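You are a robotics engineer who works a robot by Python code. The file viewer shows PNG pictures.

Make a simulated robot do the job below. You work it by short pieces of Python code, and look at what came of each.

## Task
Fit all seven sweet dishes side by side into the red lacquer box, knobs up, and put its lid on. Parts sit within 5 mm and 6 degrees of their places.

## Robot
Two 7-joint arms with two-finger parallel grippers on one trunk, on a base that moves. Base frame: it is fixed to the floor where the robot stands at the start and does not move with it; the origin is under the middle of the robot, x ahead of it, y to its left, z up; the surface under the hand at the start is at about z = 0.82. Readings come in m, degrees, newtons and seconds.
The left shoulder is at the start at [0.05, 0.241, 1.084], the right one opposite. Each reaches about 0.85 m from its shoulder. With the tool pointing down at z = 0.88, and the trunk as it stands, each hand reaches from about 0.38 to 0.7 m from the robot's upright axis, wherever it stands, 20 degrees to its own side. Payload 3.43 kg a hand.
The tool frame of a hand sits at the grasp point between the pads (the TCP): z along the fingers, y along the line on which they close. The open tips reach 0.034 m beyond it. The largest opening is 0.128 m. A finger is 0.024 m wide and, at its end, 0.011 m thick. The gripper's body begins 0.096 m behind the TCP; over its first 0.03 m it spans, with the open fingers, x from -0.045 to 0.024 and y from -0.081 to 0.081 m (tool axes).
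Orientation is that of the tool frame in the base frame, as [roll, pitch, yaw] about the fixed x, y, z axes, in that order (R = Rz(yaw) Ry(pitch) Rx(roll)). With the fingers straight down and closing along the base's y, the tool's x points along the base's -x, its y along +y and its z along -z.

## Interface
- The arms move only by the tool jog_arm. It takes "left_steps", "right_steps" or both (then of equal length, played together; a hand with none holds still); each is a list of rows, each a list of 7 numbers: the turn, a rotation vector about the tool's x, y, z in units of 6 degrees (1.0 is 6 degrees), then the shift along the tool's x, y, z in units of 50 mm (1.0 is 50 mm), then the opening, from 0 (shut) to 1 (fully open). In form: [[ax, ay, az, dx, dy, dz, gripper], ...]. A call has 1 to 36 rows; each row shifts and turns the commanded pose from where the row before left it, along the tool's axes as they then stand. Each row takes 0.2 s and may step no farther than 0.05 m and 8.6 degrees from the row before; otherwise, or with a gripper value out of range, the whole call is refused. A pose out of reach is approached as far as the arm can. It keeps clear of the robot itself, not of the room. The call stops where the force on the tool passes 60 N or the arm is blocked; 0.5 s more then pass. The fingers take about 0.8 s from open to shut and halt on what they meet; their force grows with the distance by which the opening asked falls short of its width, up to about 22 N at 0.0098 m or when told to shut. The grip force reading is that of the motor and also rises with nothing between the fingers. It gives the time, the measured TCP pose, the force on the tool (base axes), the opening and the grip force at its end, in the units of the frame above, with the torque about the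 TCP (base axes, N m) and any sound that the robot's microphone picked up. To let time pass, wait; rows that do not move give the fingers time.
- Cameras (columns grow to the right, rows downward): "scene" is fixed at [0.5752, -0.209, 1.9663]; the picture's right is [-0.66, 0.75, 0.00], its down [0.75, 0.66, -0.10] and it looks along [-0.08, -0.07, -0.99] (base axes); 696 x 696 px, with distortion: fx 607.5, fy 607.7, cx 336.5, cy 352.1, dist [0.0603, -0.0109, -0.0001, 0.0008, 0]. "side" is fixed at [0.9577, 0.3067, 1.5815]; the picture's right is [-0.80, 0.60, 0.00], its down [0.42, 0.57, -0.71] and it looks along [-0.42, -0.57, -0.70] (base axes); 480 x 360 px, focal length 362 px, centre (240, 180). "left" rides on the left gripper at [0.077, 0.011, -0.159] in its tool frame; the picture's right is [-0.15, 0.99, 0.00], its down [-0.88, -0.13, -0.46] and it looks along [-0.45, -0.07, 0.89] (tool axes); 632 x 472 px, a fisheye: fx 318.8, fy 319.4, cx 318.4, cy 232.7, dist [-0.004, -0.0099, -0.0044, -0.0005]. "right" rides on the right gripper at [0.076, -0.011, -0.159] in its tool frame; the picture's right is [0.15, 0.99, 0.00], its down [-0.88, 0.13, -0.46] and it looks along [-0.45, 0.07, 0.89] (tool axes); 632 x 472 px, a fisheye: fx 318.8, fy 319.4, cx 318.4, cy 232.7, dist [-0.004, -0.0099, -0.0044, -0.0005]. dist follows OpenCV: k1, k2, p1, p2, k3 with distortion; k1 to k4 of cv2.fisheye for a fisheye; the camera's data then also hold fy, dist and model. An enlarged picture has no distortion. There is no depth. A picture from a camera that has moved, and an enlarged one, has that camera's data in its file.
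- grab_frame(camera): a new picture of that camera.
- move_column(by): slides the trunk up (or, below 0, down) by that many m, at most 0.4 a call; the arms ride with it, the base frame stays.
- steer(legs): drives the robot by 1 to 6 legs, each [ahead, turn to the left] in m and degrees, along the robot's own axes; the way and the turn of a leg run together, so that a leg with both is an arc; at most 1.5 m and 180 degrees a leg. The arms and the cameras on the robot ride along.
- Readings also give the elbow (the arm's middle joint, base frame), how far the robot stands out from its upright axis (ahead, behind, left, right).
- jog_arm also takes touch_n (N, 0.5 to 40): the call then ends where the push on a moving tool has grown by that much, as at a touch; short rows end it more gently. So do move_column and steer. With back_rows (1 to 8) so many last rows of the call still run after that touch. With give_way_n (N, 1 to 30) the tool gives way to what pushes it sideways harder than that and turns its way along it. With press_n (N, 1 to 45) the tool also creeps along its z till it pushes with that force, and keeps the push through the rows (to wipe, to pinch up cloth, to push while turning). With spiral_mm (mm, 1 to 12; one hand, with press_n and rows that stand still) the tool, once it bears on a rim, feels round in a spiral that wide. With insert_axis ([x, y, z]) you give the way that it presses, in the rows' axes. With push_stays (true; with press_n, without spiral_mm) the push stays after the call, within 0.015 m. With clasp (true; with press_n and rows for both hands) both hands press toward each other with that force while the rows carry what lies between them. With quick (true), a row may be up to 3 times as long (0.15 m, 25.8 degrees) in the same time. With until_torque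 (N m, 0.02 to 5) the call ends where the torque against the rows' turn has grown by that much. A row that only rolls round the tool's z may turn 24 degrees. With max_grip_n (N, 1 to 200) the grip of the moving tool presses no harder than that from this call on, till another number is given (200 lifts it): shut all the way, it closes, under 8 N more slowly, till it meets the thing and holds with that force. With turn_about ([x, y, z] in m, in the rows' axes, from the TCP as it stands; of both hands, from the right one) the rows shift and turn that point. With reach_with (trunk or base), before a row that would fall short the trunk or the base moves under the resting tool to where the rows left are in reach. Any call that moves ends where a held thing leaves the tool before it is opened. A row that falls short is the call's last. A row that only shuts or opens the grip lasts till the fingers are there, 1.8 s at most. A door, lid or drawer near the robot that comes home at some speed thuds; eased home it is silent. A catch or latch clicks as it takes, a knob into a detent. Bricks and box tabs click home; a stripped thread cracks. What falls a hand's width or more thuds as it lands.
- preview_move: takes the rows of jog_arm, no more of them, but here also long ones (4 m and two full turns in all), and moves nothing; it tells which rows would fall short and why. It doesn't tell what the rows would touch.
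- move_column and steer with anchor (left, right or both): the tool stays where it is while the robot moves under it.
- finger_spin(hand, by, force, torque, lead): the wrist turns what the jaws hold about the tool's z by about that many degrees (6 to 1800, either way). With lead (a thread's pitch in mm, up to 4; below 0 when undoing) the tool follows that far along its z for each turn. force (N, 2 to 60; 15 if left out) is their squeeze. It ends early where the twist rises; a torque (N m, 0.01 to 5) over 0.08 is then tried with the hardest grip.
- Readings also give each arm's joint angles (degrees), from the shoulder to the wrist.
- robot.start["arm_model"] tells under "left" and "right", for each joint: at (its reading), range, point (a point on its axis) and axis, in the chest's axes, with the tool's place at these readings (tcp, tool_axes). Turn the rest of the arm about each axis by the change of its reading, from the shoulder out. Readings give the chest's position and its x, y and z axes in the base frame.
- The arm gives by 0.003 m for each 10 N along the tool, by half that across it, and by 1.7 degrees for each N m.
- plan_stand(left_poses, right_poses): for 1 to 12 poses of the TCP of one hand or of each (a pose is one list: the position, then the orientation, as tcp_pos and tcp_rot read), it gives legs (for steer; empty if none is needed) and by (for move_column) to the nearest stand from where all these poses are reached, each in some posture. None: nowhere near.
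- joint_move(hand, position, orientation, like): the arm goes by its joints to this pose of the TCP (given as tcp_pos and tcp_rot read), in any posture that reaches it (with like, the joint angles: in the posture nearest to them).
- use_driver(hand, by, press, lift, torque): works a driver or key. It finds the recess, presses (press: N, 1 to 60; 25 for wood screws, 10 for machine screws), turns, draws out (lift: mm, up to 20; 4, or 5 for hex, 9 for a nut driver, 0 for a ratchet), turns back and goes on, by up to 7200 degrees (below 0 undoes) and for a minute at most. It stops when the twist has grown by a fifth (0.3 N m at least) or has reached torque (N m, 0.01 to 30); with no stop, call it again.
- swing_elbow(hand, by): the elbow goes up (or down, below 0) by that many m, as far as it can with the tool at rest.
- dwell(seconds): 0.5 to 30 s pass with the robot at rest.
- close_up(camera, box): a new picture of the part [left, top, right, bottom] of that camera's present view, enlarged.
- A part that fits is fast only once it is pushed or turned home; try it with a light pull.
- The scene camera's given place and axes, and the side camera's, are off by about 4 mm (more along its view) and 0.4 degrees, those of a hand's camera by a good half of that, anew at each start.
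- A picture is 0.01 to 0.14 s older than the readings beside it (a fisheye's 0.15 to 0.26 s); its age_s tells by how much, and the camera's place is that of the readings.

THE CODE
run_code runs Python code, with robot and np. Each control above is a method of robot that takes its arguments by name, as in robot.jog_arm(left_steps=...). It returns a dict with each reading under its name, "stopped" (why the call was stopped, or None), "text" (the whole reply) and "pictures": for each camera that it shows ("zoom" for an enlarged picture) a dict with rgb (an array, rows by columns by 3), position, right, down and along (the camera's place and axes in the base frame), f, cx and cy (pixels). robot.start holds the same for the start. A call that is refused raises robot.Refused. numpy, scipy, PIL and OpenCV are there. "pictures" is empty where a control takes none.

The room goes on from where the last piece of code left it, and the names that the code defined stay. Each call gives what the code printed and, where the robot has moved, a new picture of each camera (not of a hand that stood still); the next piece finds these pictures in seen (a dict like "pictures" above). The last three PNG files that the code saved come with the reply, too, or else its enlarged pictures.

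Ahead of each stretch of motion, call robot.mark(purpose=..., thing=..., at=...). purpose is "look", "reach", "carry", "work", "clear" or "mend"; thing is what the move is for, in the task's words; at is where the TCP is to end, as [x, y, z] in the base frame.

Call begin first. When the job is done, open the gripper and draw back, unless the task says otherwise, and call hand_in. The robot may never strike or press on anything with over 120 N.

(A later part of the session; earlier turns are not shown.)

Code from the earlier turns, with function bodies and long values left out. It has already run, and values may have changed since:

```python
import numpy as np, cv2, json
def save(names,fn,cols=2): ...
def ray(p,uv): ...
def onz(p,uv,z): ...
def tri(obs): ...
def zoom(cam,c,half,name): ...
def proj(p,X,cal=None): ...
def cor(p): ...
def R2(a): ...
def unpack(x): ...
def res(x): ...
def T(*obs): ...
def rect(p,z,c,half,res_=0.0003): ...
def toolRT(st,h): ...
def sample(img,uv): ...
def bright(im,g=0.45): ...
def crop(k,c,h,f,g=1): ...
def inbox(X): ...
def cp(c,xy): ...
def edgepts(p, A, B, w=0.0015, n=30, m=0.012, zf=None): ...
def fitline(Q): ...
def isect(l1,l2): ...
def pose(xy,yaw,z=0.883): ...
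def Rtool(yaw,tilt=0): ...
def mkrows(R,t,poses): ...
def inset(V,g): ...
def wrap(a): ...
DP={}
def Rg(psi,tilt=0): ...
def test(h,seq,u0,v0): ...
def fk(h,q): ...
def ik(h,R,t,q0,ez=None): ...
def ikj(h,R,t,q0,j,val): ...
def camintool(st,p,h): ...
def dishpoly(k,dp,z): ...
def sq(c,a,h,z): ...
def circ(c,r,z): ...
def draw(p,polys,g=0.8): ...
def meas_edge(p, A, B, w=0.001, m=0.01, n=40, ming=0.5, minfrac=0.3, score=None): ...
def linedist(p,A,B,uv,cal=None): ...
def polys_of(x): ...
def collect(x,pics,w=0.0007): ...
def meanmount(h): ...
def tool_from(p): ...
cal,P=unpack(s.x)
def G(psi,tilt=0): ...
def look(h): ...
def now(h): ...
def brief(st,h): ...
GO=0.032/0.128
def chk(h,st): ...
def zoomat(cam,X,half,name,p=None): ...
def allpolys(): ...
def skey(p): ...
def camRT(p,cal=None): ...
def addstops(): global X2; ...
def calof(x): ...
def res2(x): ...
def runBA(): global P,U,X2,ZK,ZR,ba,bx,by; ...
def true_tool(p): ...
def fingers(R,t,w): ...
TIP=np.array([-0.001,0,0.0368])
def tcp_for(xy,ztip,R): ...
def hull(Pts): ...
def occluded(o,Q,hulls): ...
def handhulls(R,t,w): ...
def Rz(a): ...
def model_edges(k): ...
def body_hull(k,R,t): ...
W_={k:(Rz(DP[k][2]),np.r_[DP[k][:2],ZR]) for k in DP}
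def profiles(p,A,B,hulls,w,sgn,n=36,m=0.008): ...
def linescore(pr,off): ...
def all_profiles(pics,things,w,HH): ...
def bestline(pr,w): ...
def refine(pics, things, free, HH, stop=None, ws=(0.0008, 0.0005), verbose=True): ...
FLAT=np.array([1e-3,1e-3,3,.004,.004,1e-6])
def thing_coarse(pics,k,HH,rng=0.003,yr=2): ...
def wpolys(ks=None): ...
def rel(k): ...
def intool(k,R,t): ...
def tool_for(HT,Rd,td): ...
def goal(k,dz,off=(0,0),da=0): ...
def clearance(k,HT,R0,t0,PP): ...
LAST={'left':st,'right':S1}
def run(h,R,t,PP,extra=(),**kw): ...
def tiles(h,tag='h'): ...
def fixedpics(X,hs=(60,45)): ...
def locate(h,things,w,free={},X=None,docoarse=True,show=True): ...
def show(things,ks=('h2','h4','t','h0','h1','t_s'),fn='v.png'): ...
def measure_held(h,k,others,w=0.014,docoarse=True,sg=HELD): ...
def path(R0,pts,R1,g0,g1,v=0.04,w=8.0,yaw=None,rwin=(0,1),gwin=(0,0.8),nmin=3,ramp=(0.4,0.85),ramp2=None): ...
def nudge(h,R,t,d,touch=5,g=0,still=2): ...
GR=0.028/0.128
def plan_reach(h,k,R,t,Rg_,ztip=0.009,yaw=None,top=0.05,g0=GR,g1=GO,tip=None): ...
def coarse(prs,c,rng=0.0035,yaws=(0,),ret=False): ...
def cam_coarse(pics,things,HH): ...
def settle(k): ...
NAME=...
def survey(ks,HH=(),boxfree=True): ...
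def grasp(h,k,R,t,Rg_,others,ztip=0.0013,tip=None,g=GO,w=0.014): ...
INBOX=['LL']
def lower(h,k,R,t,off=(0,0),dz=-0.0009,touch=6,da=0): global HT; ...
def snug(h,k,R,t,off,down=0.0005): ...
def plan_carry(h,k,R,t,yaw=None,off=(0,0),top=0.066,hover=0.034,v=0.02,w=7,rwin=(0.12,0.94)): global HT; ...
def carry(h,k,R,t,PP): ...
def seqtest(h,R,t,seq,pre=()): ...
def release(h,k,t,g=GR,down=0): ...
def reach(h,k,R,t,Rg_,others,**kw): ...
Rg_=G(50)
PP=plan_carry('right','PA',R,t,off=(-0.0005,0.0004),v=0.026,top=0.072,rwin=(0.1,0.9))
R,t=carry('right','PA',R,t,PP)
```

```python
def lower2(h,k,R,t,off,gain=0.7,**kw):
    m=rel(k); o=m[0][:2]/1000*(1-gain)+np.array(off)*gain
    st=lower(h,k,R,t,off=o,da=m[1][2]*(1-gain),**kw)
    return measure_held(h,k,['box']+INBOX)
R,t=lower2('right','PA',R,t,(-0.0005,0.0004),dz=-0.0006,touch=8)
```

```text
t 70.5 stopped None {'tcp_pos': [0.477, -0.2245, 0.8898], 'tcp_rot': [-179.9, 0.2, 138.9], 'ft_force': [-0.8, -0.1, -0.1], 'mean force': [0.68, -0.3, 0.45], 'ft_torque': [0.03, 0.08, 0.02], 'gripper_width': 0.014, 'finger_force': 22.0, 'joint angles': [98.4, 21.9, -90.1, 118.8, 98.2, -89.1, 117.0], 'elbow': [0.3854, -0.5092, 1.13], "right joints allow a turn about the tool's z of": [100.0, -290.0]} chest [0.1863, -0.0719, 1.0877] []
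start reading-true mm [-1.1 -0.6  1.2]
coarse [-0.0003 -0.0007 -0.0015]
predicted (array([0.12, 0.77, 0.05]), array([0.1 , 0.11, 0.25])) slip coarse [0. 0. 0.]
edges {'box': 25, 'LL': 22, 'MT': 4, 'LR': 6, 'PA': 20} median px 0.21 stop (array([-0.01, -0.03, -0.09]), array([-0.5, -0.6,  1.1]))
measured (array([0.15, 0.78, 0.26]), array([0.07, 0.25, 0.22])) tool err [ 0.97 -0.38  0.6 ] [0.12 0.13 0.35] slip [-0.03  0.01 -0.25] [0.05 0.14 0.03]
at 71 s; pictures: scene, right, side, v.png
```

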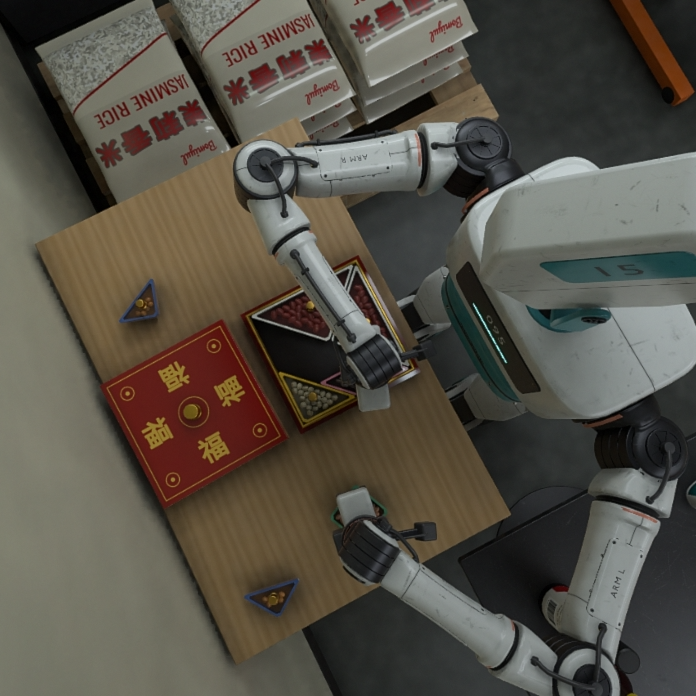

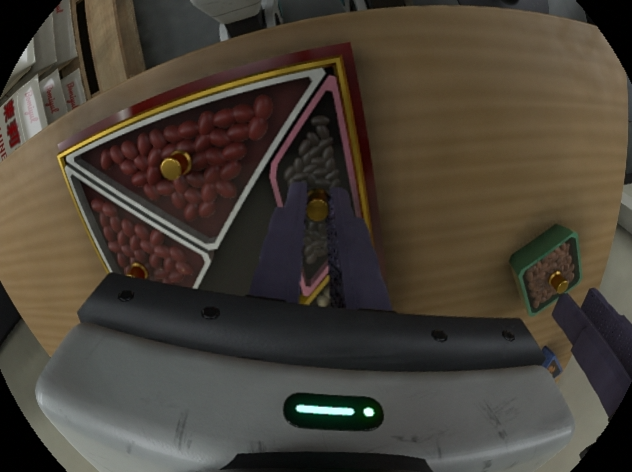

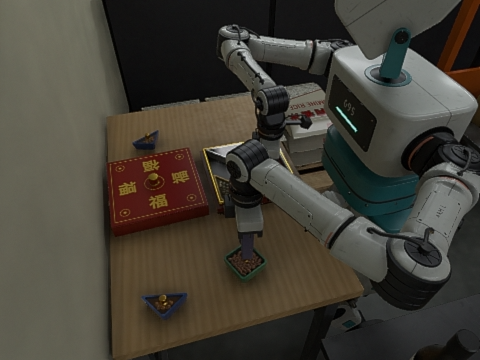

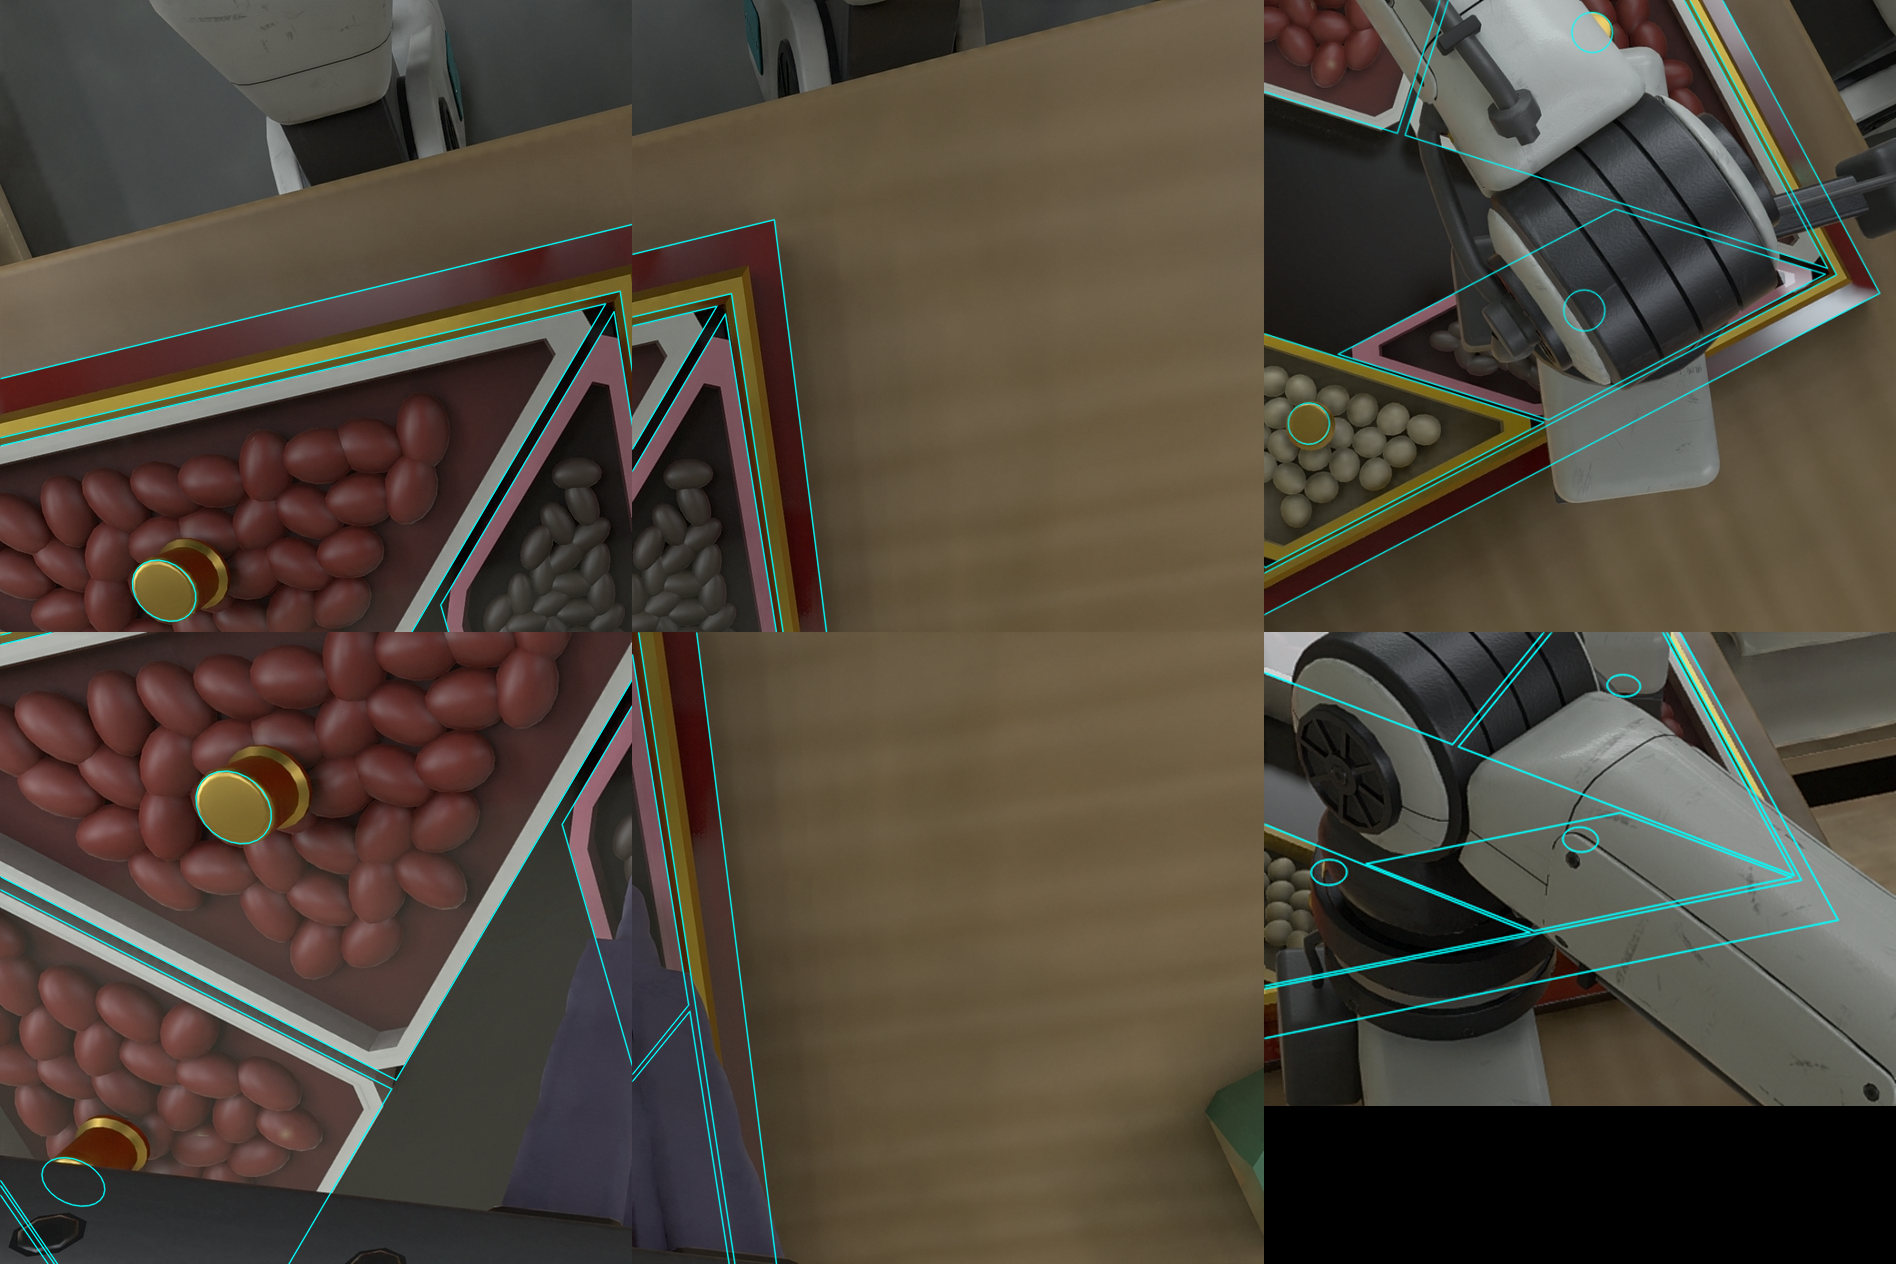

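```python
settle('PA'); INBOX.append('PA')
release('right','PA',t,g=0.026/0.128)
RSR=G(-20,3); PP=plan_reach('right','SR',R,t,RSR,ztip=0.04,g0=0.026/0.128)
robot.mark(purpose='reach',thing=NAME['SR'],at=PP[-1][1].tolist())
st=run('right',R,t,PP); survey(INBOX)
R,t=locate('left',['SQ','box','MT'],0.031,show=False)
def grasp(h,k,R,t,Rg_,others,ztip=0.0013,tip=None,g=GO,w=0.014):
    tg=np.r_[W_[k][1][:2],W_[k][1][2]+ztip]-Rg_@(TIP if tip is None else tip)
    robot.mark(purpose='reach',thing=NAME[k],at=tg.tolist())
    far=t[2]-tg[2]>0.02
    PP=path(R,[t,np.r_[tg[:2],(t[2]+tg[2])/2],tg],Rg_,g,g,v=0.012 if far else 0.005,ramp=(0.6,) if far else (0.9,),ramp2=(0.15,0.4,0.75) if far else (0.5,),nmin=2)
    st=run(h,R,t,PP,**({} if far else {'touch_n':3}))
    st=robot.jog_arm(**{h+'_steps':[[0]*7]*2}); brief(st,h); LAST['left']=LAST['right']=st
    R,t=locate(h,[k]+others,w,free={k:FLAT},show=False); zoom(h,(316,200),30,'k'); show([k]+others,('k','t','t_s'))
    print('moved',((W_[k][1][:2]-(DP[k][:2] if k in DP else P['lK'][:2]))*1000).round(2),'tips over cover',round(1000*((t+R@TIP)[2]-W_[k][1][2]),1))
    return R,t
R,t=grasp('left','SQ',R,t,G(-10),['box','MT'],ztip=0.0015)
PP=plan_carry('left','SQ',R,t,off=(0,0),v=0.024,top=0.072)
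```

```text
opened 0.0262 [-0.6, 0.2, 0.6] None
16 every row is in reach
t 74.9 stopped None {'tcp_pos': [0.6447, -0.6161, 0.9209], 'tcp_rot': [-180.0, 3.0, 138.8], 'ft_force': [-0.4, 0.1, 0.3], 'ft_torque': [0.01, 0.02, 0.02], 'gripper_width': 0.032, 'finger_force': 0.1, 'joint angles': [96.8, 33.3, -89.4, 47.4, 89.5, -94.6, 34.3], 'elbow': [0.3412, -0.5514, 1.1211], "right joints allow a turn about the tool's z of": [130.0, -200.0]} chest [0.186, -0.0713, 1.0869] []
start reading-true mm [-0.8 -0.3 -0.6]
edges {'box': 29, 'LL': 23, 'MT': 18, 'LR': 26, 'PA': 23} median px 0.16 stop 
box moved [-0.01 -0.1 ] {'LL': (array([-0.84, -0.07]), np.float64(-0.03)), 'MT': (array([-0.21,  0.9 ]), np.float64(-0.01)), 'LR': (array([ 1.23, -1.  ]), np.float64(0.07)), 'PA': (array([-0.02,  0.78]), np.float64(0.19))}
coarse [-0.0005  0.0023 -0.0015]
edges {'SQ': 28, 'box': 13, 'MT': 10} median px 0.22 stop (array([ 0.01, -0.12,  0.08]), array([ 1.9, -2. ,  1.2]))
tool err [-0.58 -0.61 -1.09] [-0.17  0.05  0.34] SQ in tool [-0.0011  0.0011  0.0757]
t 76.4 stopped None {'tcp_pos': [0.6699, -0.0677, 0.8853], 'tcp_rot': [-180.0, 0.1, 149.0], 'ft_force': [-0.1, 0.3, -0.1], 'ft_torque': [-0.01, 0.02, -0.04], 'gripper_width': 0.0308, 'finger_force': 0.1, 'joint angles': [97.8, 41.8, -93.9, 104.3, -84.0, 89.8, -127.8], 'elbow': [0.6148, 0.2299, 1.1192], "left joints allow a turn about the tool's z of": [40.0, -300.0]} chest [0.186, -0.0713, 1.0868] []
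start reading-true mm [-0.7 -0.2 -0. ]
t 77.3 stopped None {'tcp_pos': [0.6693, -0.0672, 0.8843], 'tcp_rot': [179.5, 0.2, 148.9], 'ft_force': [0.8, -1.0, 0.2], 'mean force': [-0.09, 0.09, 0.25], 'ft_torque': [0.02, 0.02, -0.02], 'gripper_width': 0.0143, 'finger_force': 22.5, 'joint angles': [97.9, 41.7, -94.0, 104.7, -84.4, 90.0, -127.3], 'elbow': [0.6148, 0.2299, 1.1192], "left joints allow a turn about the tool's z of": [40.0, -300.0]} chest [0.186, -0.0713, 1.0868] []
coarse [ 0.0001  0.0003 -0.0023]
edges {'SQ': 20, 'box': 8, 'MT': 6} median px 0.31 stop (array([ 0.04, -0.13,  0.04]), array([ 1.3, -0.7,  2. ]))
tool err [-0.03  0.8   0.68] [ 0.25 -0.32 -0.17] SQ in tool [-0.0015 -0.0003  0.039 ]
moved [0.43 0.47] tips over cover 2.2
22 rows; clearance [46, 46, 45, 44, 42, 42, 45, 60, 54, 45, 40, 28, 28, 28, 27, 26, 24, 20, 16, 18, 11, 9] every row is in reach
at 77 s; pictures: scene, right, left, side, s.png, v.png
```

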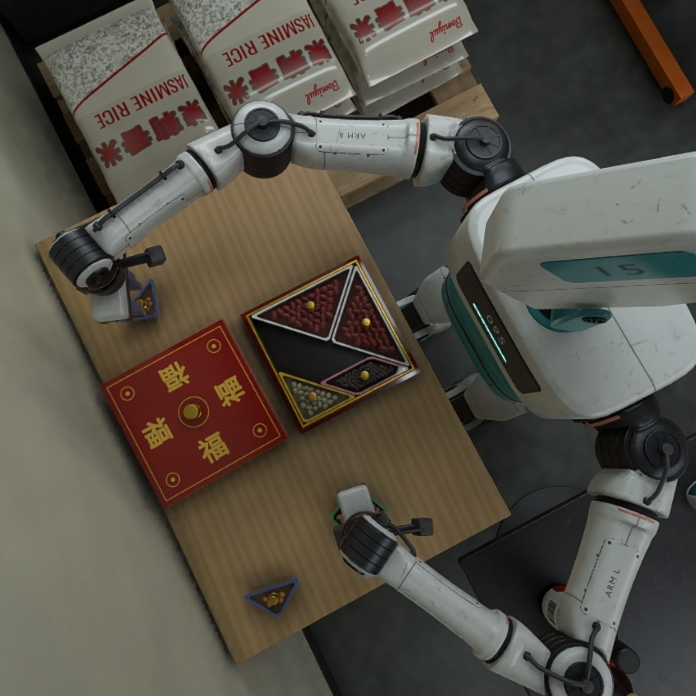

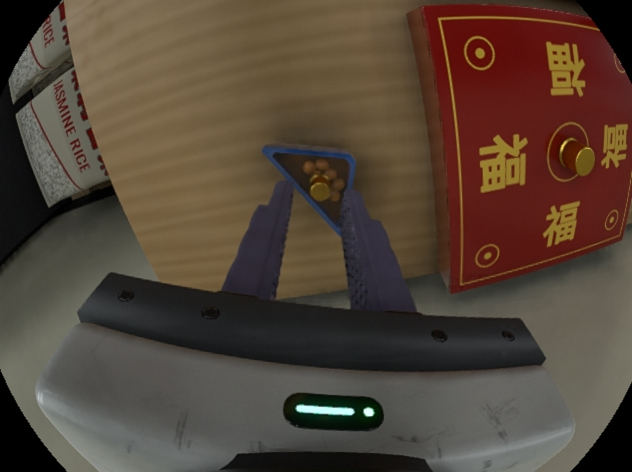

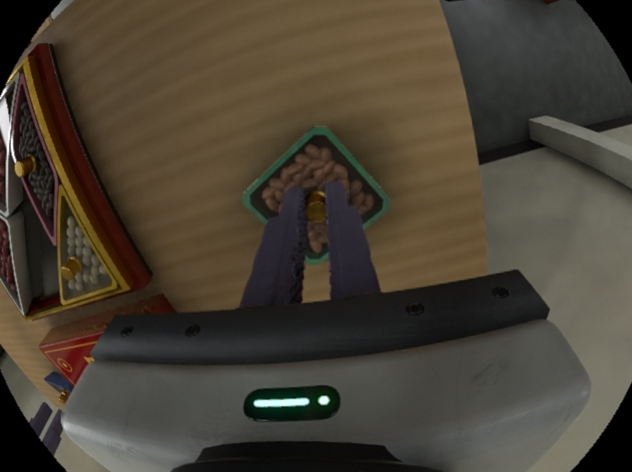

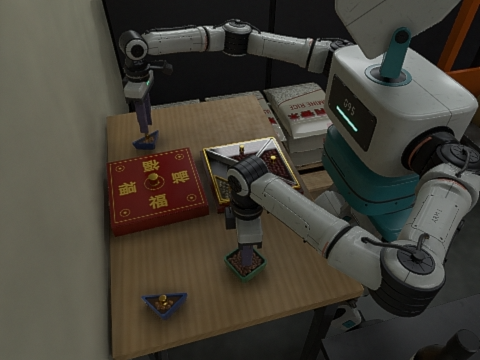

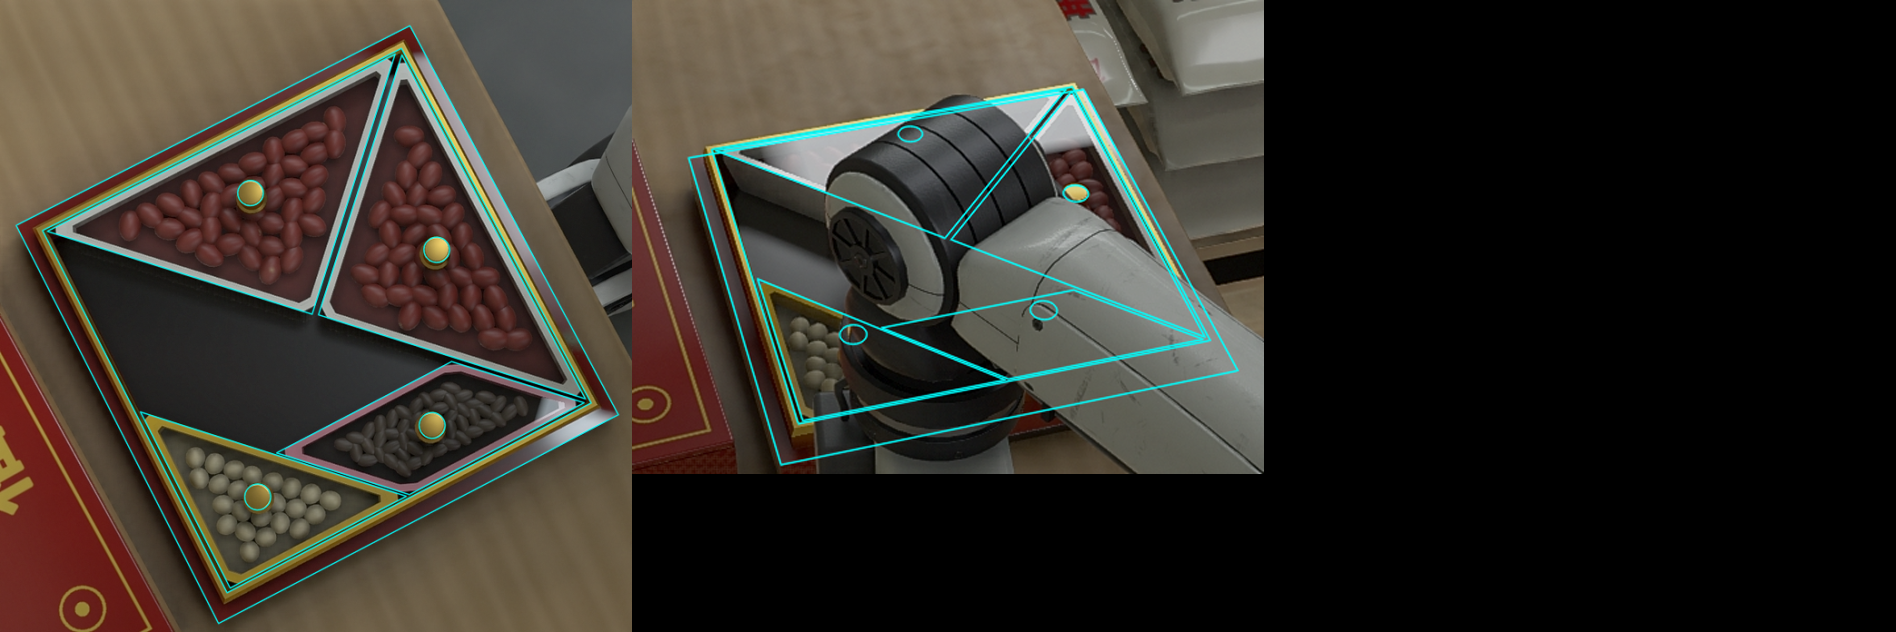

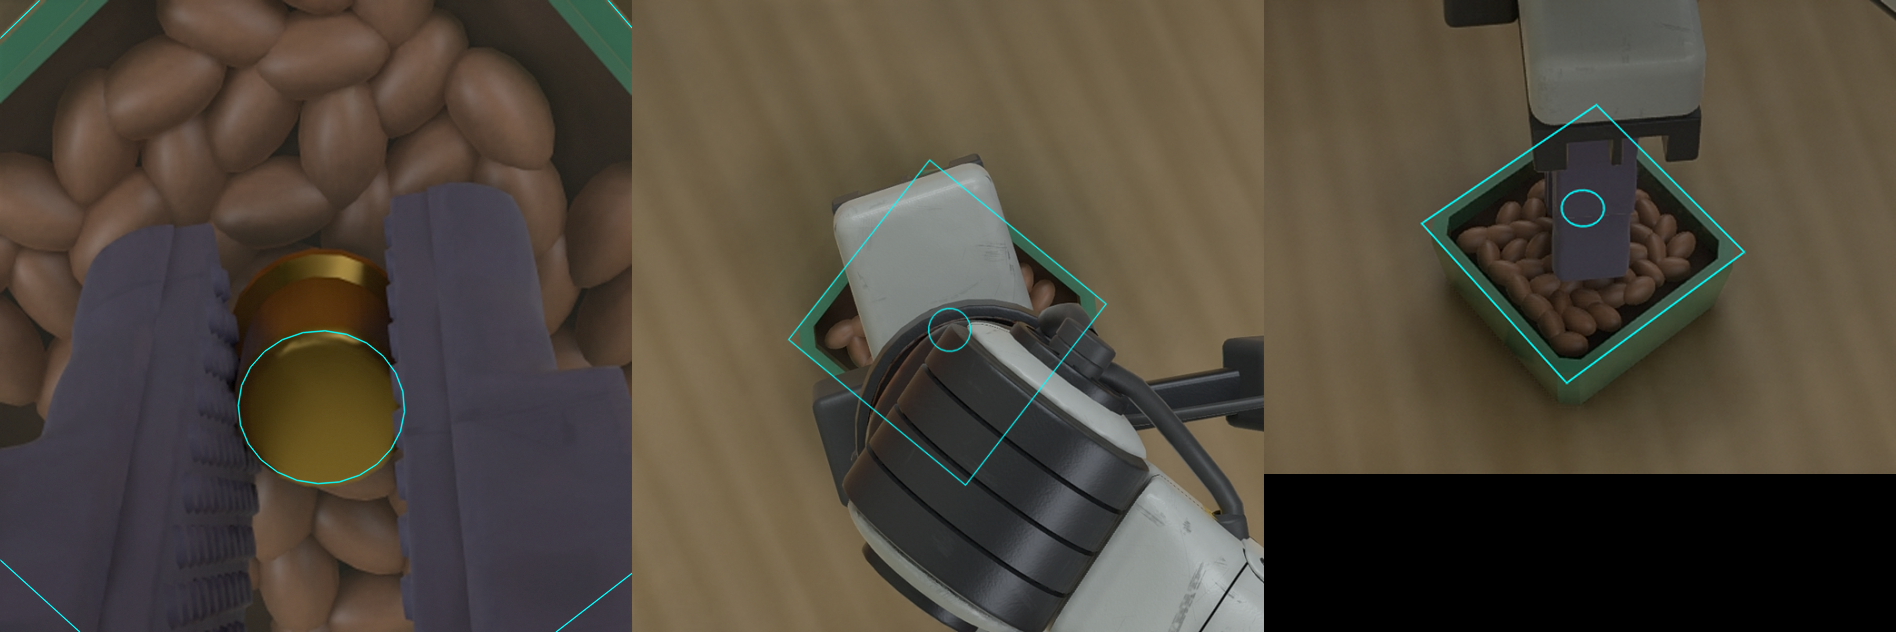

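```python
OFF=(-0.00045,0.0009)
PP=plan_carry('left','SQ',R,t,off=OFF,v=0.022,top=0.072)
R,t=carry('left','SQ',R,t,PP)
```

```text
23 rows; clearance [46, 46, 45, 44, 42, 43, 45, 54, 62, 45, 40, 31, 28, 28, 28, 27, 26, 24, 20, 16, 18, 11, 9] every row is in reach
t 82.4 stopped None {'tcp_pos': [0.5232, -0.3306, 0.9263], 'tcp_rot': [179.7, -0.1, 170.2], 'ft_force': [0.6, -0.6, -0.7], 'mean force': [-0.42, 0.07, -1.49], 'ft_torque': [0.01, 0.01, 0.02], 'gripper_width': 0.0143, 'finger_force': 22.1, 'joint angles': [103.9, -9.5, -92.3, 72.1, -75.4, 90.1, -87.5], 'elbow': [0.5669, -0.0374, 1.1585], "left joints allow a turn about the tool's z of": [80.0, -240.0]} chest [0.1872, -0.0715, 1.0851] []
start reading-true mm [ 0.1 -0.2  0.3]
coarse [ 0.0011  0.0007 -0.    ]
predicted (array([ 0.36, -0.2 , 33.92]), array([-0.17,  0.15,  0.14])) slip coarse [-0.0002 -0.0002  0.    ]
edges {'box': 29, 'LL': 10, 'MT': 15, 'LR': 22, 'PA': 20, 'SQ': 21} median px 0.18 stop (array([-0.1 , -0.07,  0.01]), array([1.3, 0.2, 0.5]))
measured (array([ 0.67, -0.1 , 33.72]), array([-0.16,  0.26,  0.16])) tool err [ 0.49 -1.24 -0.06] [-0.11  0.2   0.14] slip [-0.34  0.03  0.22] [-0.04  0.11 -0.02]
at 82 s; pictures: scene, left, side, v.png
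```

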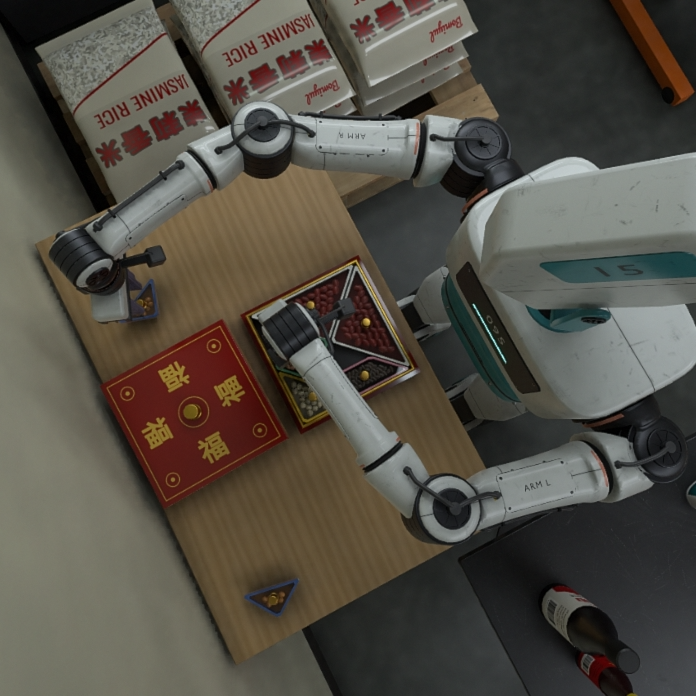

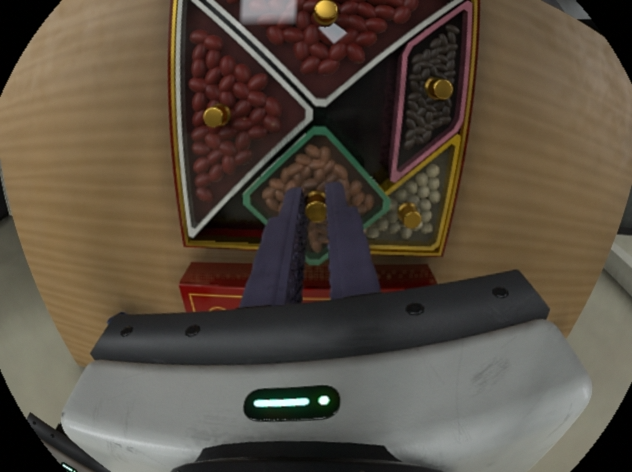

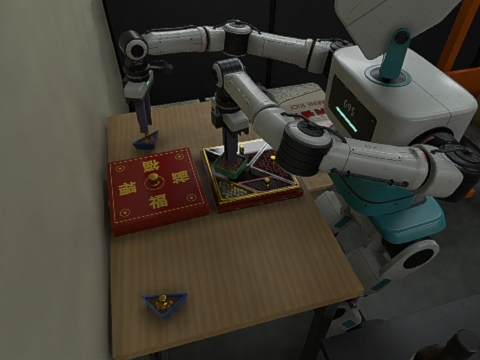

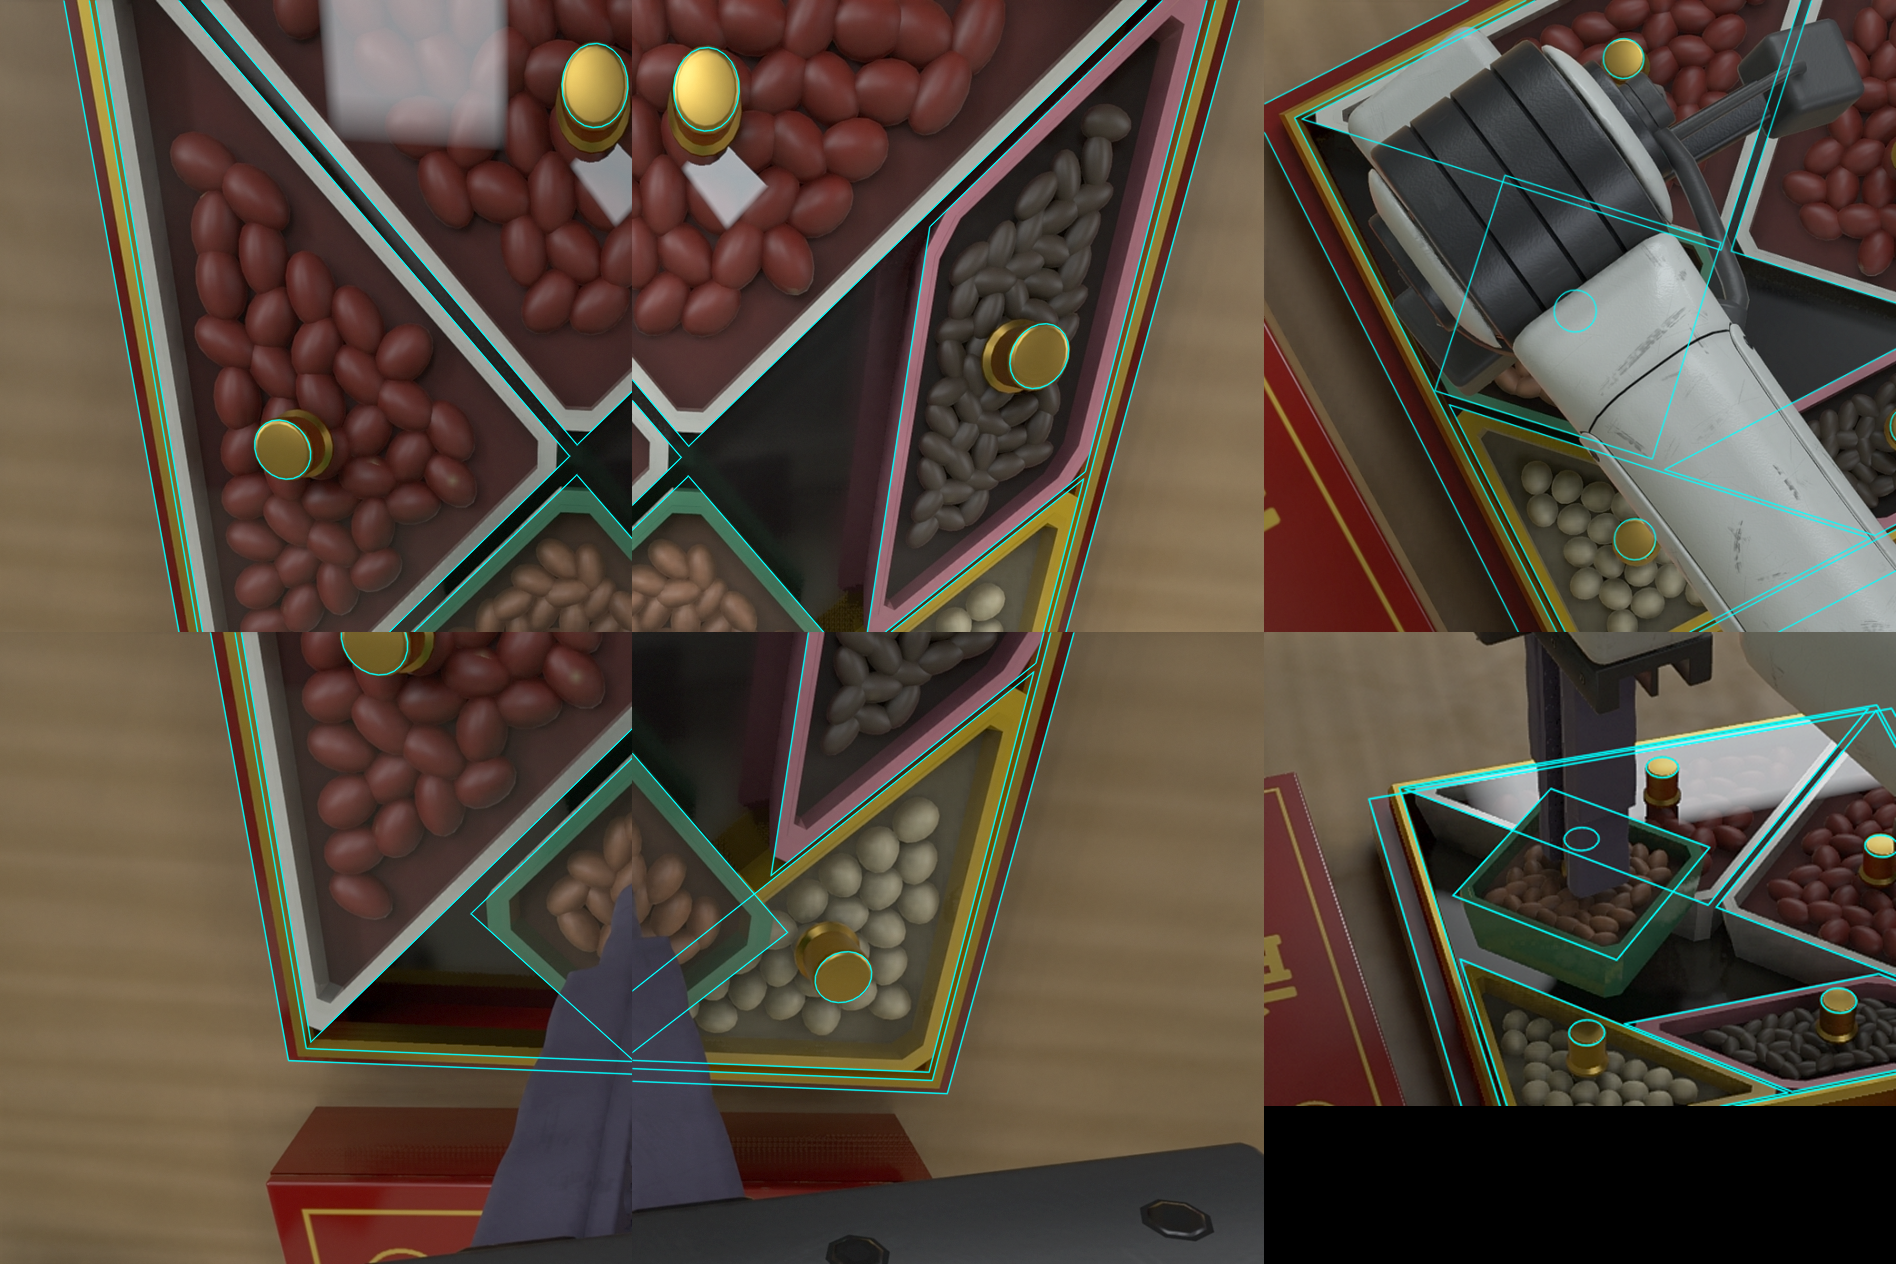

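```python
R,t=lower2('left','SQ',R,t,OFF,gain=0.75,dz=-0.0005,touch=8)
for seq in [('SL',15,4,191),('SL',15,7,191),('SL',140,-5,-169),('SL',140,-8,-169),('SL',130,-10,-169)]: seqtest('left',R,t,[seq],pre=[(R,t+[0,0,.05],.3),(G((11+seq[1])/2),(t+W_['SL'][1])/2+[0,0,.07],.3)])
```

```text
t 84.8 stopped None {'tcp_pos': [0.5216, -0.3305, 0.8932], 'tcp_rot': [179.7, -0.1, 170.2], 'ft_force': [0.3, 0.7, -0.5], 'mean force': [-0.37, 0.13, -0.6], 'ft_torque': [-0.01, -0.01, -0.02], 'gripper_width': 0.0143, 'finger_force': 21.7, 'joint angles': [100.9, -9.1, -94.8, 74.2, -77.8, 87.0, -86.4], 'elbow': [0.5738, -0.035, 1.142], "left joints allow a turn about the tool's z of": [80.0, -260.0]} chest [0.1871, -0.0715, 1.0851] []
start reading-true mm [-0.5  1.1  0.3]
coarse [ 0.0003  0.0009 -0.    ]
predicted (array([-1.07,  1.17,  0.23]), array([-0.2 ,  0.21,  0.17])) slip coarse [0. 0. 0.]
edges {'box': 33, 'LL': 10, 'MT': 20, 'LR': 22, 'PA': 19, 'SQ': 22} median px 0.18 stop (array([-0.02, -0.  ,  0.01]), array([ 0.9, -0. ,  0.3]))
measured (array([-1.04,  1.17,  0.18]), array([-0.21,  0.27,  0.17])) tool err [-0.58  0.85  0.74] [-0.08  0.12  0.12] slip [-0.03  0.01  0.06] [-0.    0.06 -0.01]
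[('SL', 15, 4, 191)] every row is in reach
[('SL', 15, 7, 191)] every row is in reach
[('SL', 140, -5, -169)] every row is in reach
[('SL', 140, -8, -169)] every row is in reach
[('SL', 130, -10, -169)] every row is in reach
at 85 s; pictures: scene, left, side, v.png
```

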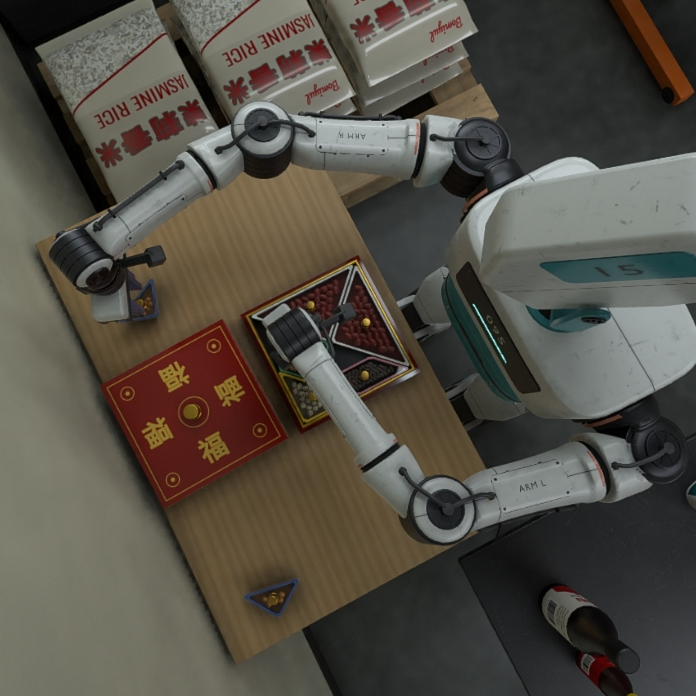

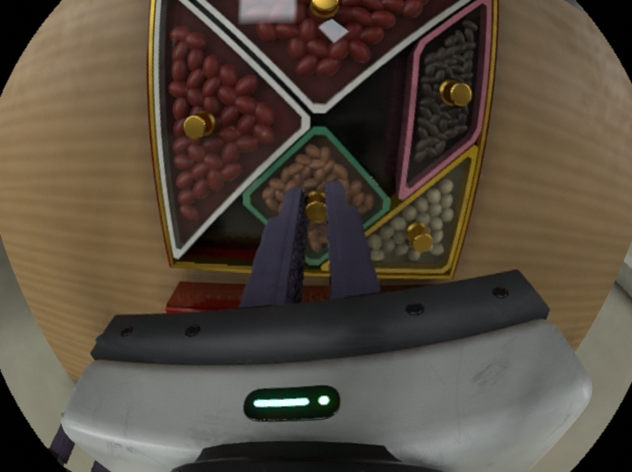

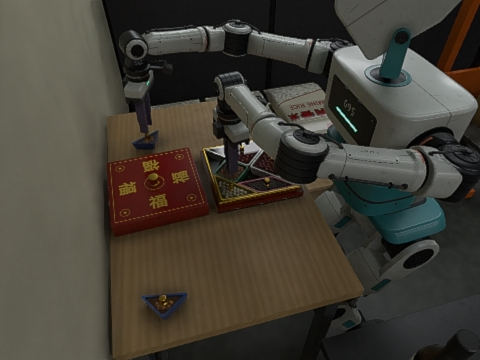

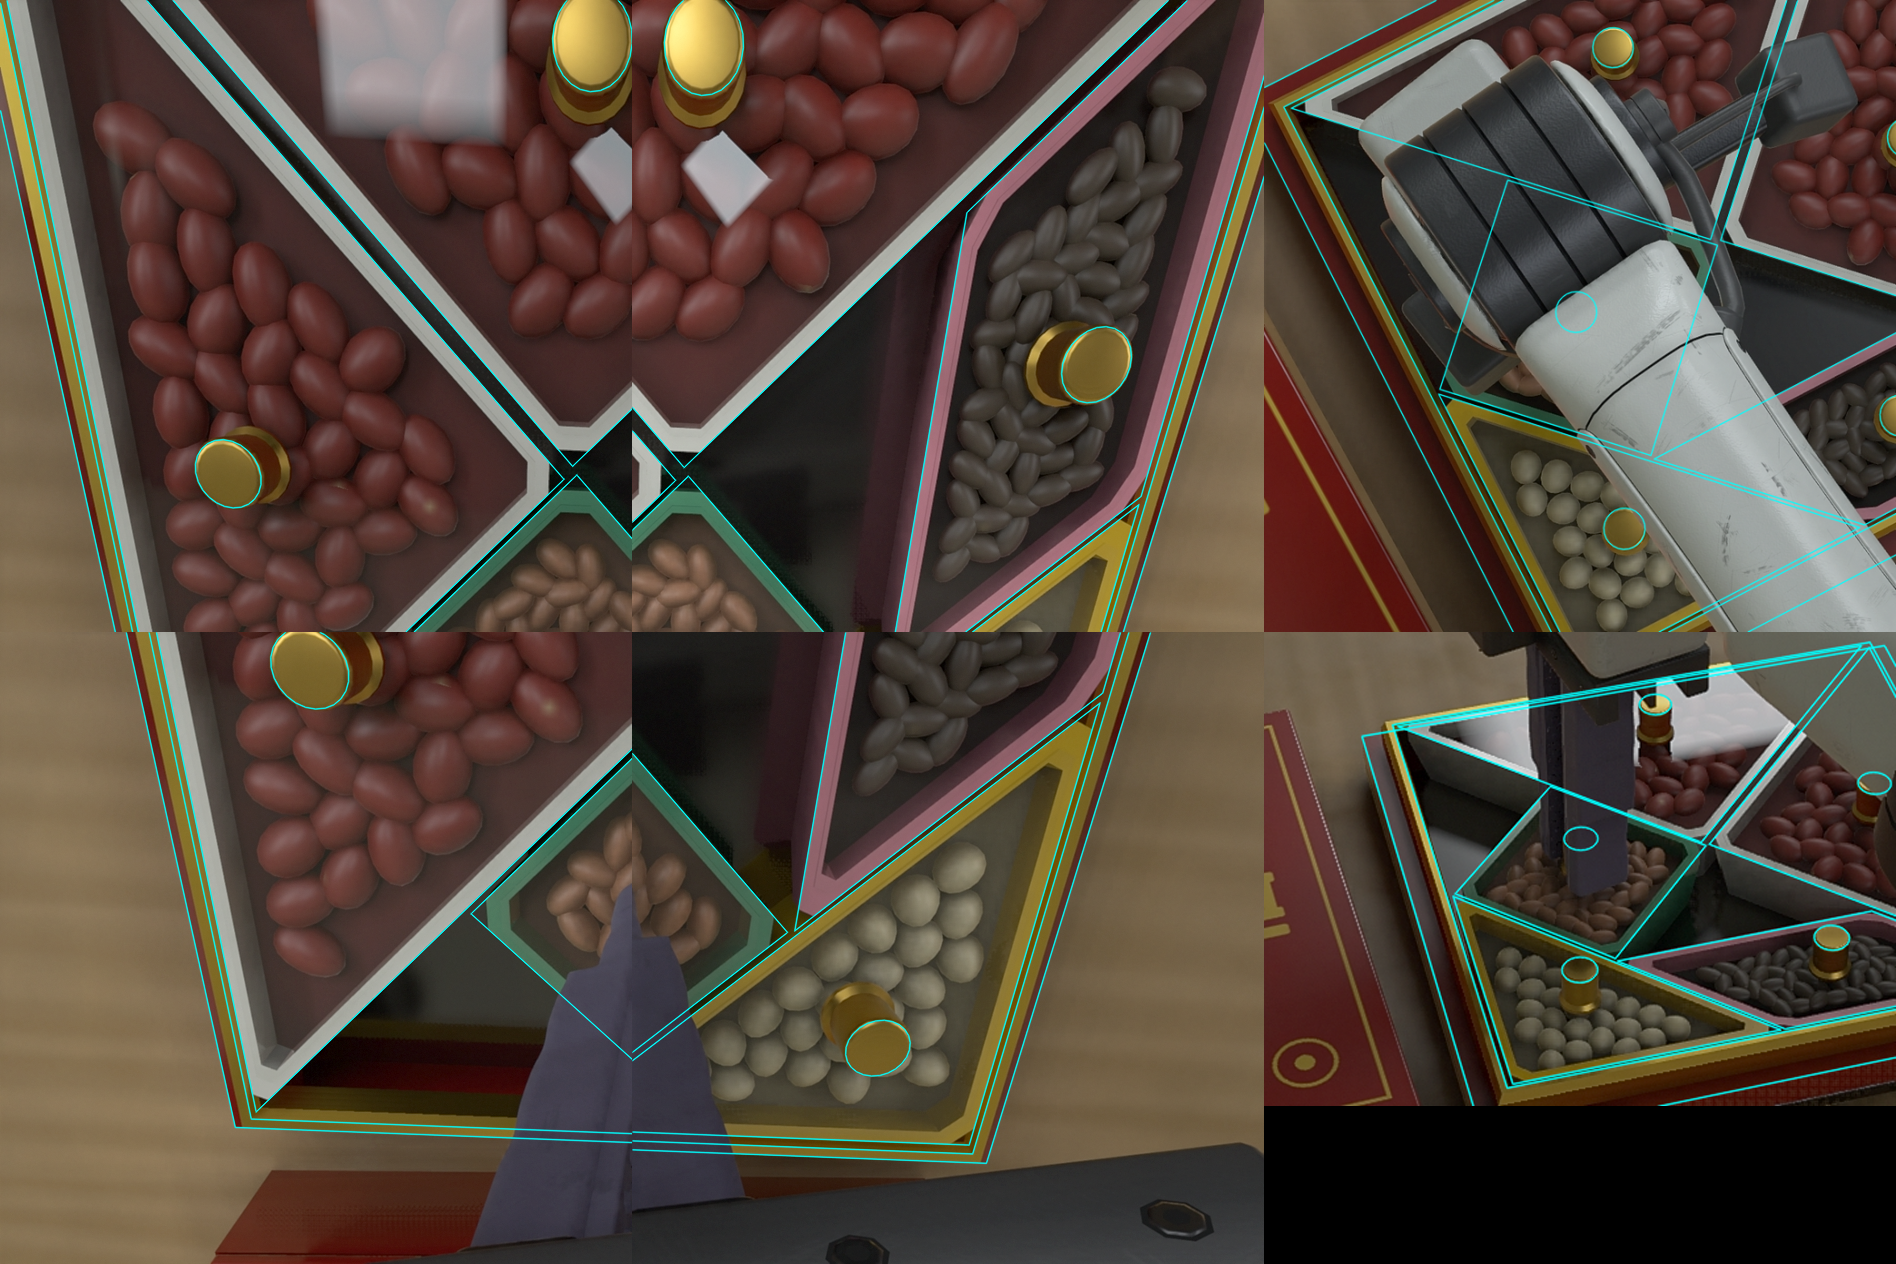

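```python
settle('SQ'); INBOX.append('SQ')
release('left','SQ',t,g=0.026/0.128)
Rg_=G(14,5); R,t=reach('left','SL',R,t,Rg_,['box'],g0=0.026/0.128,top=0.055); survey(INBOX)
show(['SL'],('h4','t','t_s'))
```

```text
opened 0.026 [0.6, -0.3, 0.6] None
16 every row is in reach
t 89.2 stopped None {'tcp_pos': [0.871, -0.0888, 0.8933], 'tcp_rot': [179.8, 4.8, 172.8], 'ft_force': [-0.7, -0.2, 0.1], 'ft_torque': [0.02, 0.02, -0.04], 'gripper_width': 0.0324, 'finger_force': 0.1, 'joint angles': [96.7, 20.6, -96.9, 45.8, -85.6, 87.5, -141.4], 'elbow': [0.6267, 0.1157, 1.1163], "left joints allow a turn about the tool's z of": [30.0, -310.0]} chest [0.1869, -0.0705, 1.0874] []
start reading-true mm [-0.8 -0.6  0.6]
coarse [-0.0005  0.0009  0.0022]
edges {'SL': 22, 'box': 0} median px 0.2 stop (array([-0.02,  0.01,  0.01]), array([ 0.7,  0.3, -1.3]))
tool err [ 0.78 -0.95  3.7 ] [ 0.29 -0.1  -0.19] SL in tool [0.001  0.0006 0.0494]
edges {'box': 30, 'LL': 26, 'MT': 22, 'LR': 28, 'PA': 29, 'SQ': 38} median px 0.17 stop 
box moved [-0.01 -0.11] {'LL': (array([-0.85, -0.07]), np.float64(-0.03)), 'MT': (array([-0.21,  0.89]), np.float64(-0.03)), 'LR': (array([ 1.22, -0.99]), np.float64(0.07)), 'PA': (array([-0.02,  0.79]), np.float64(0.19)), 'SQ': (array([-1.04,  1.33]), np.float64(-0.31))}
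at 89 s; pictures: scene, left, side, s.png, v.png
```

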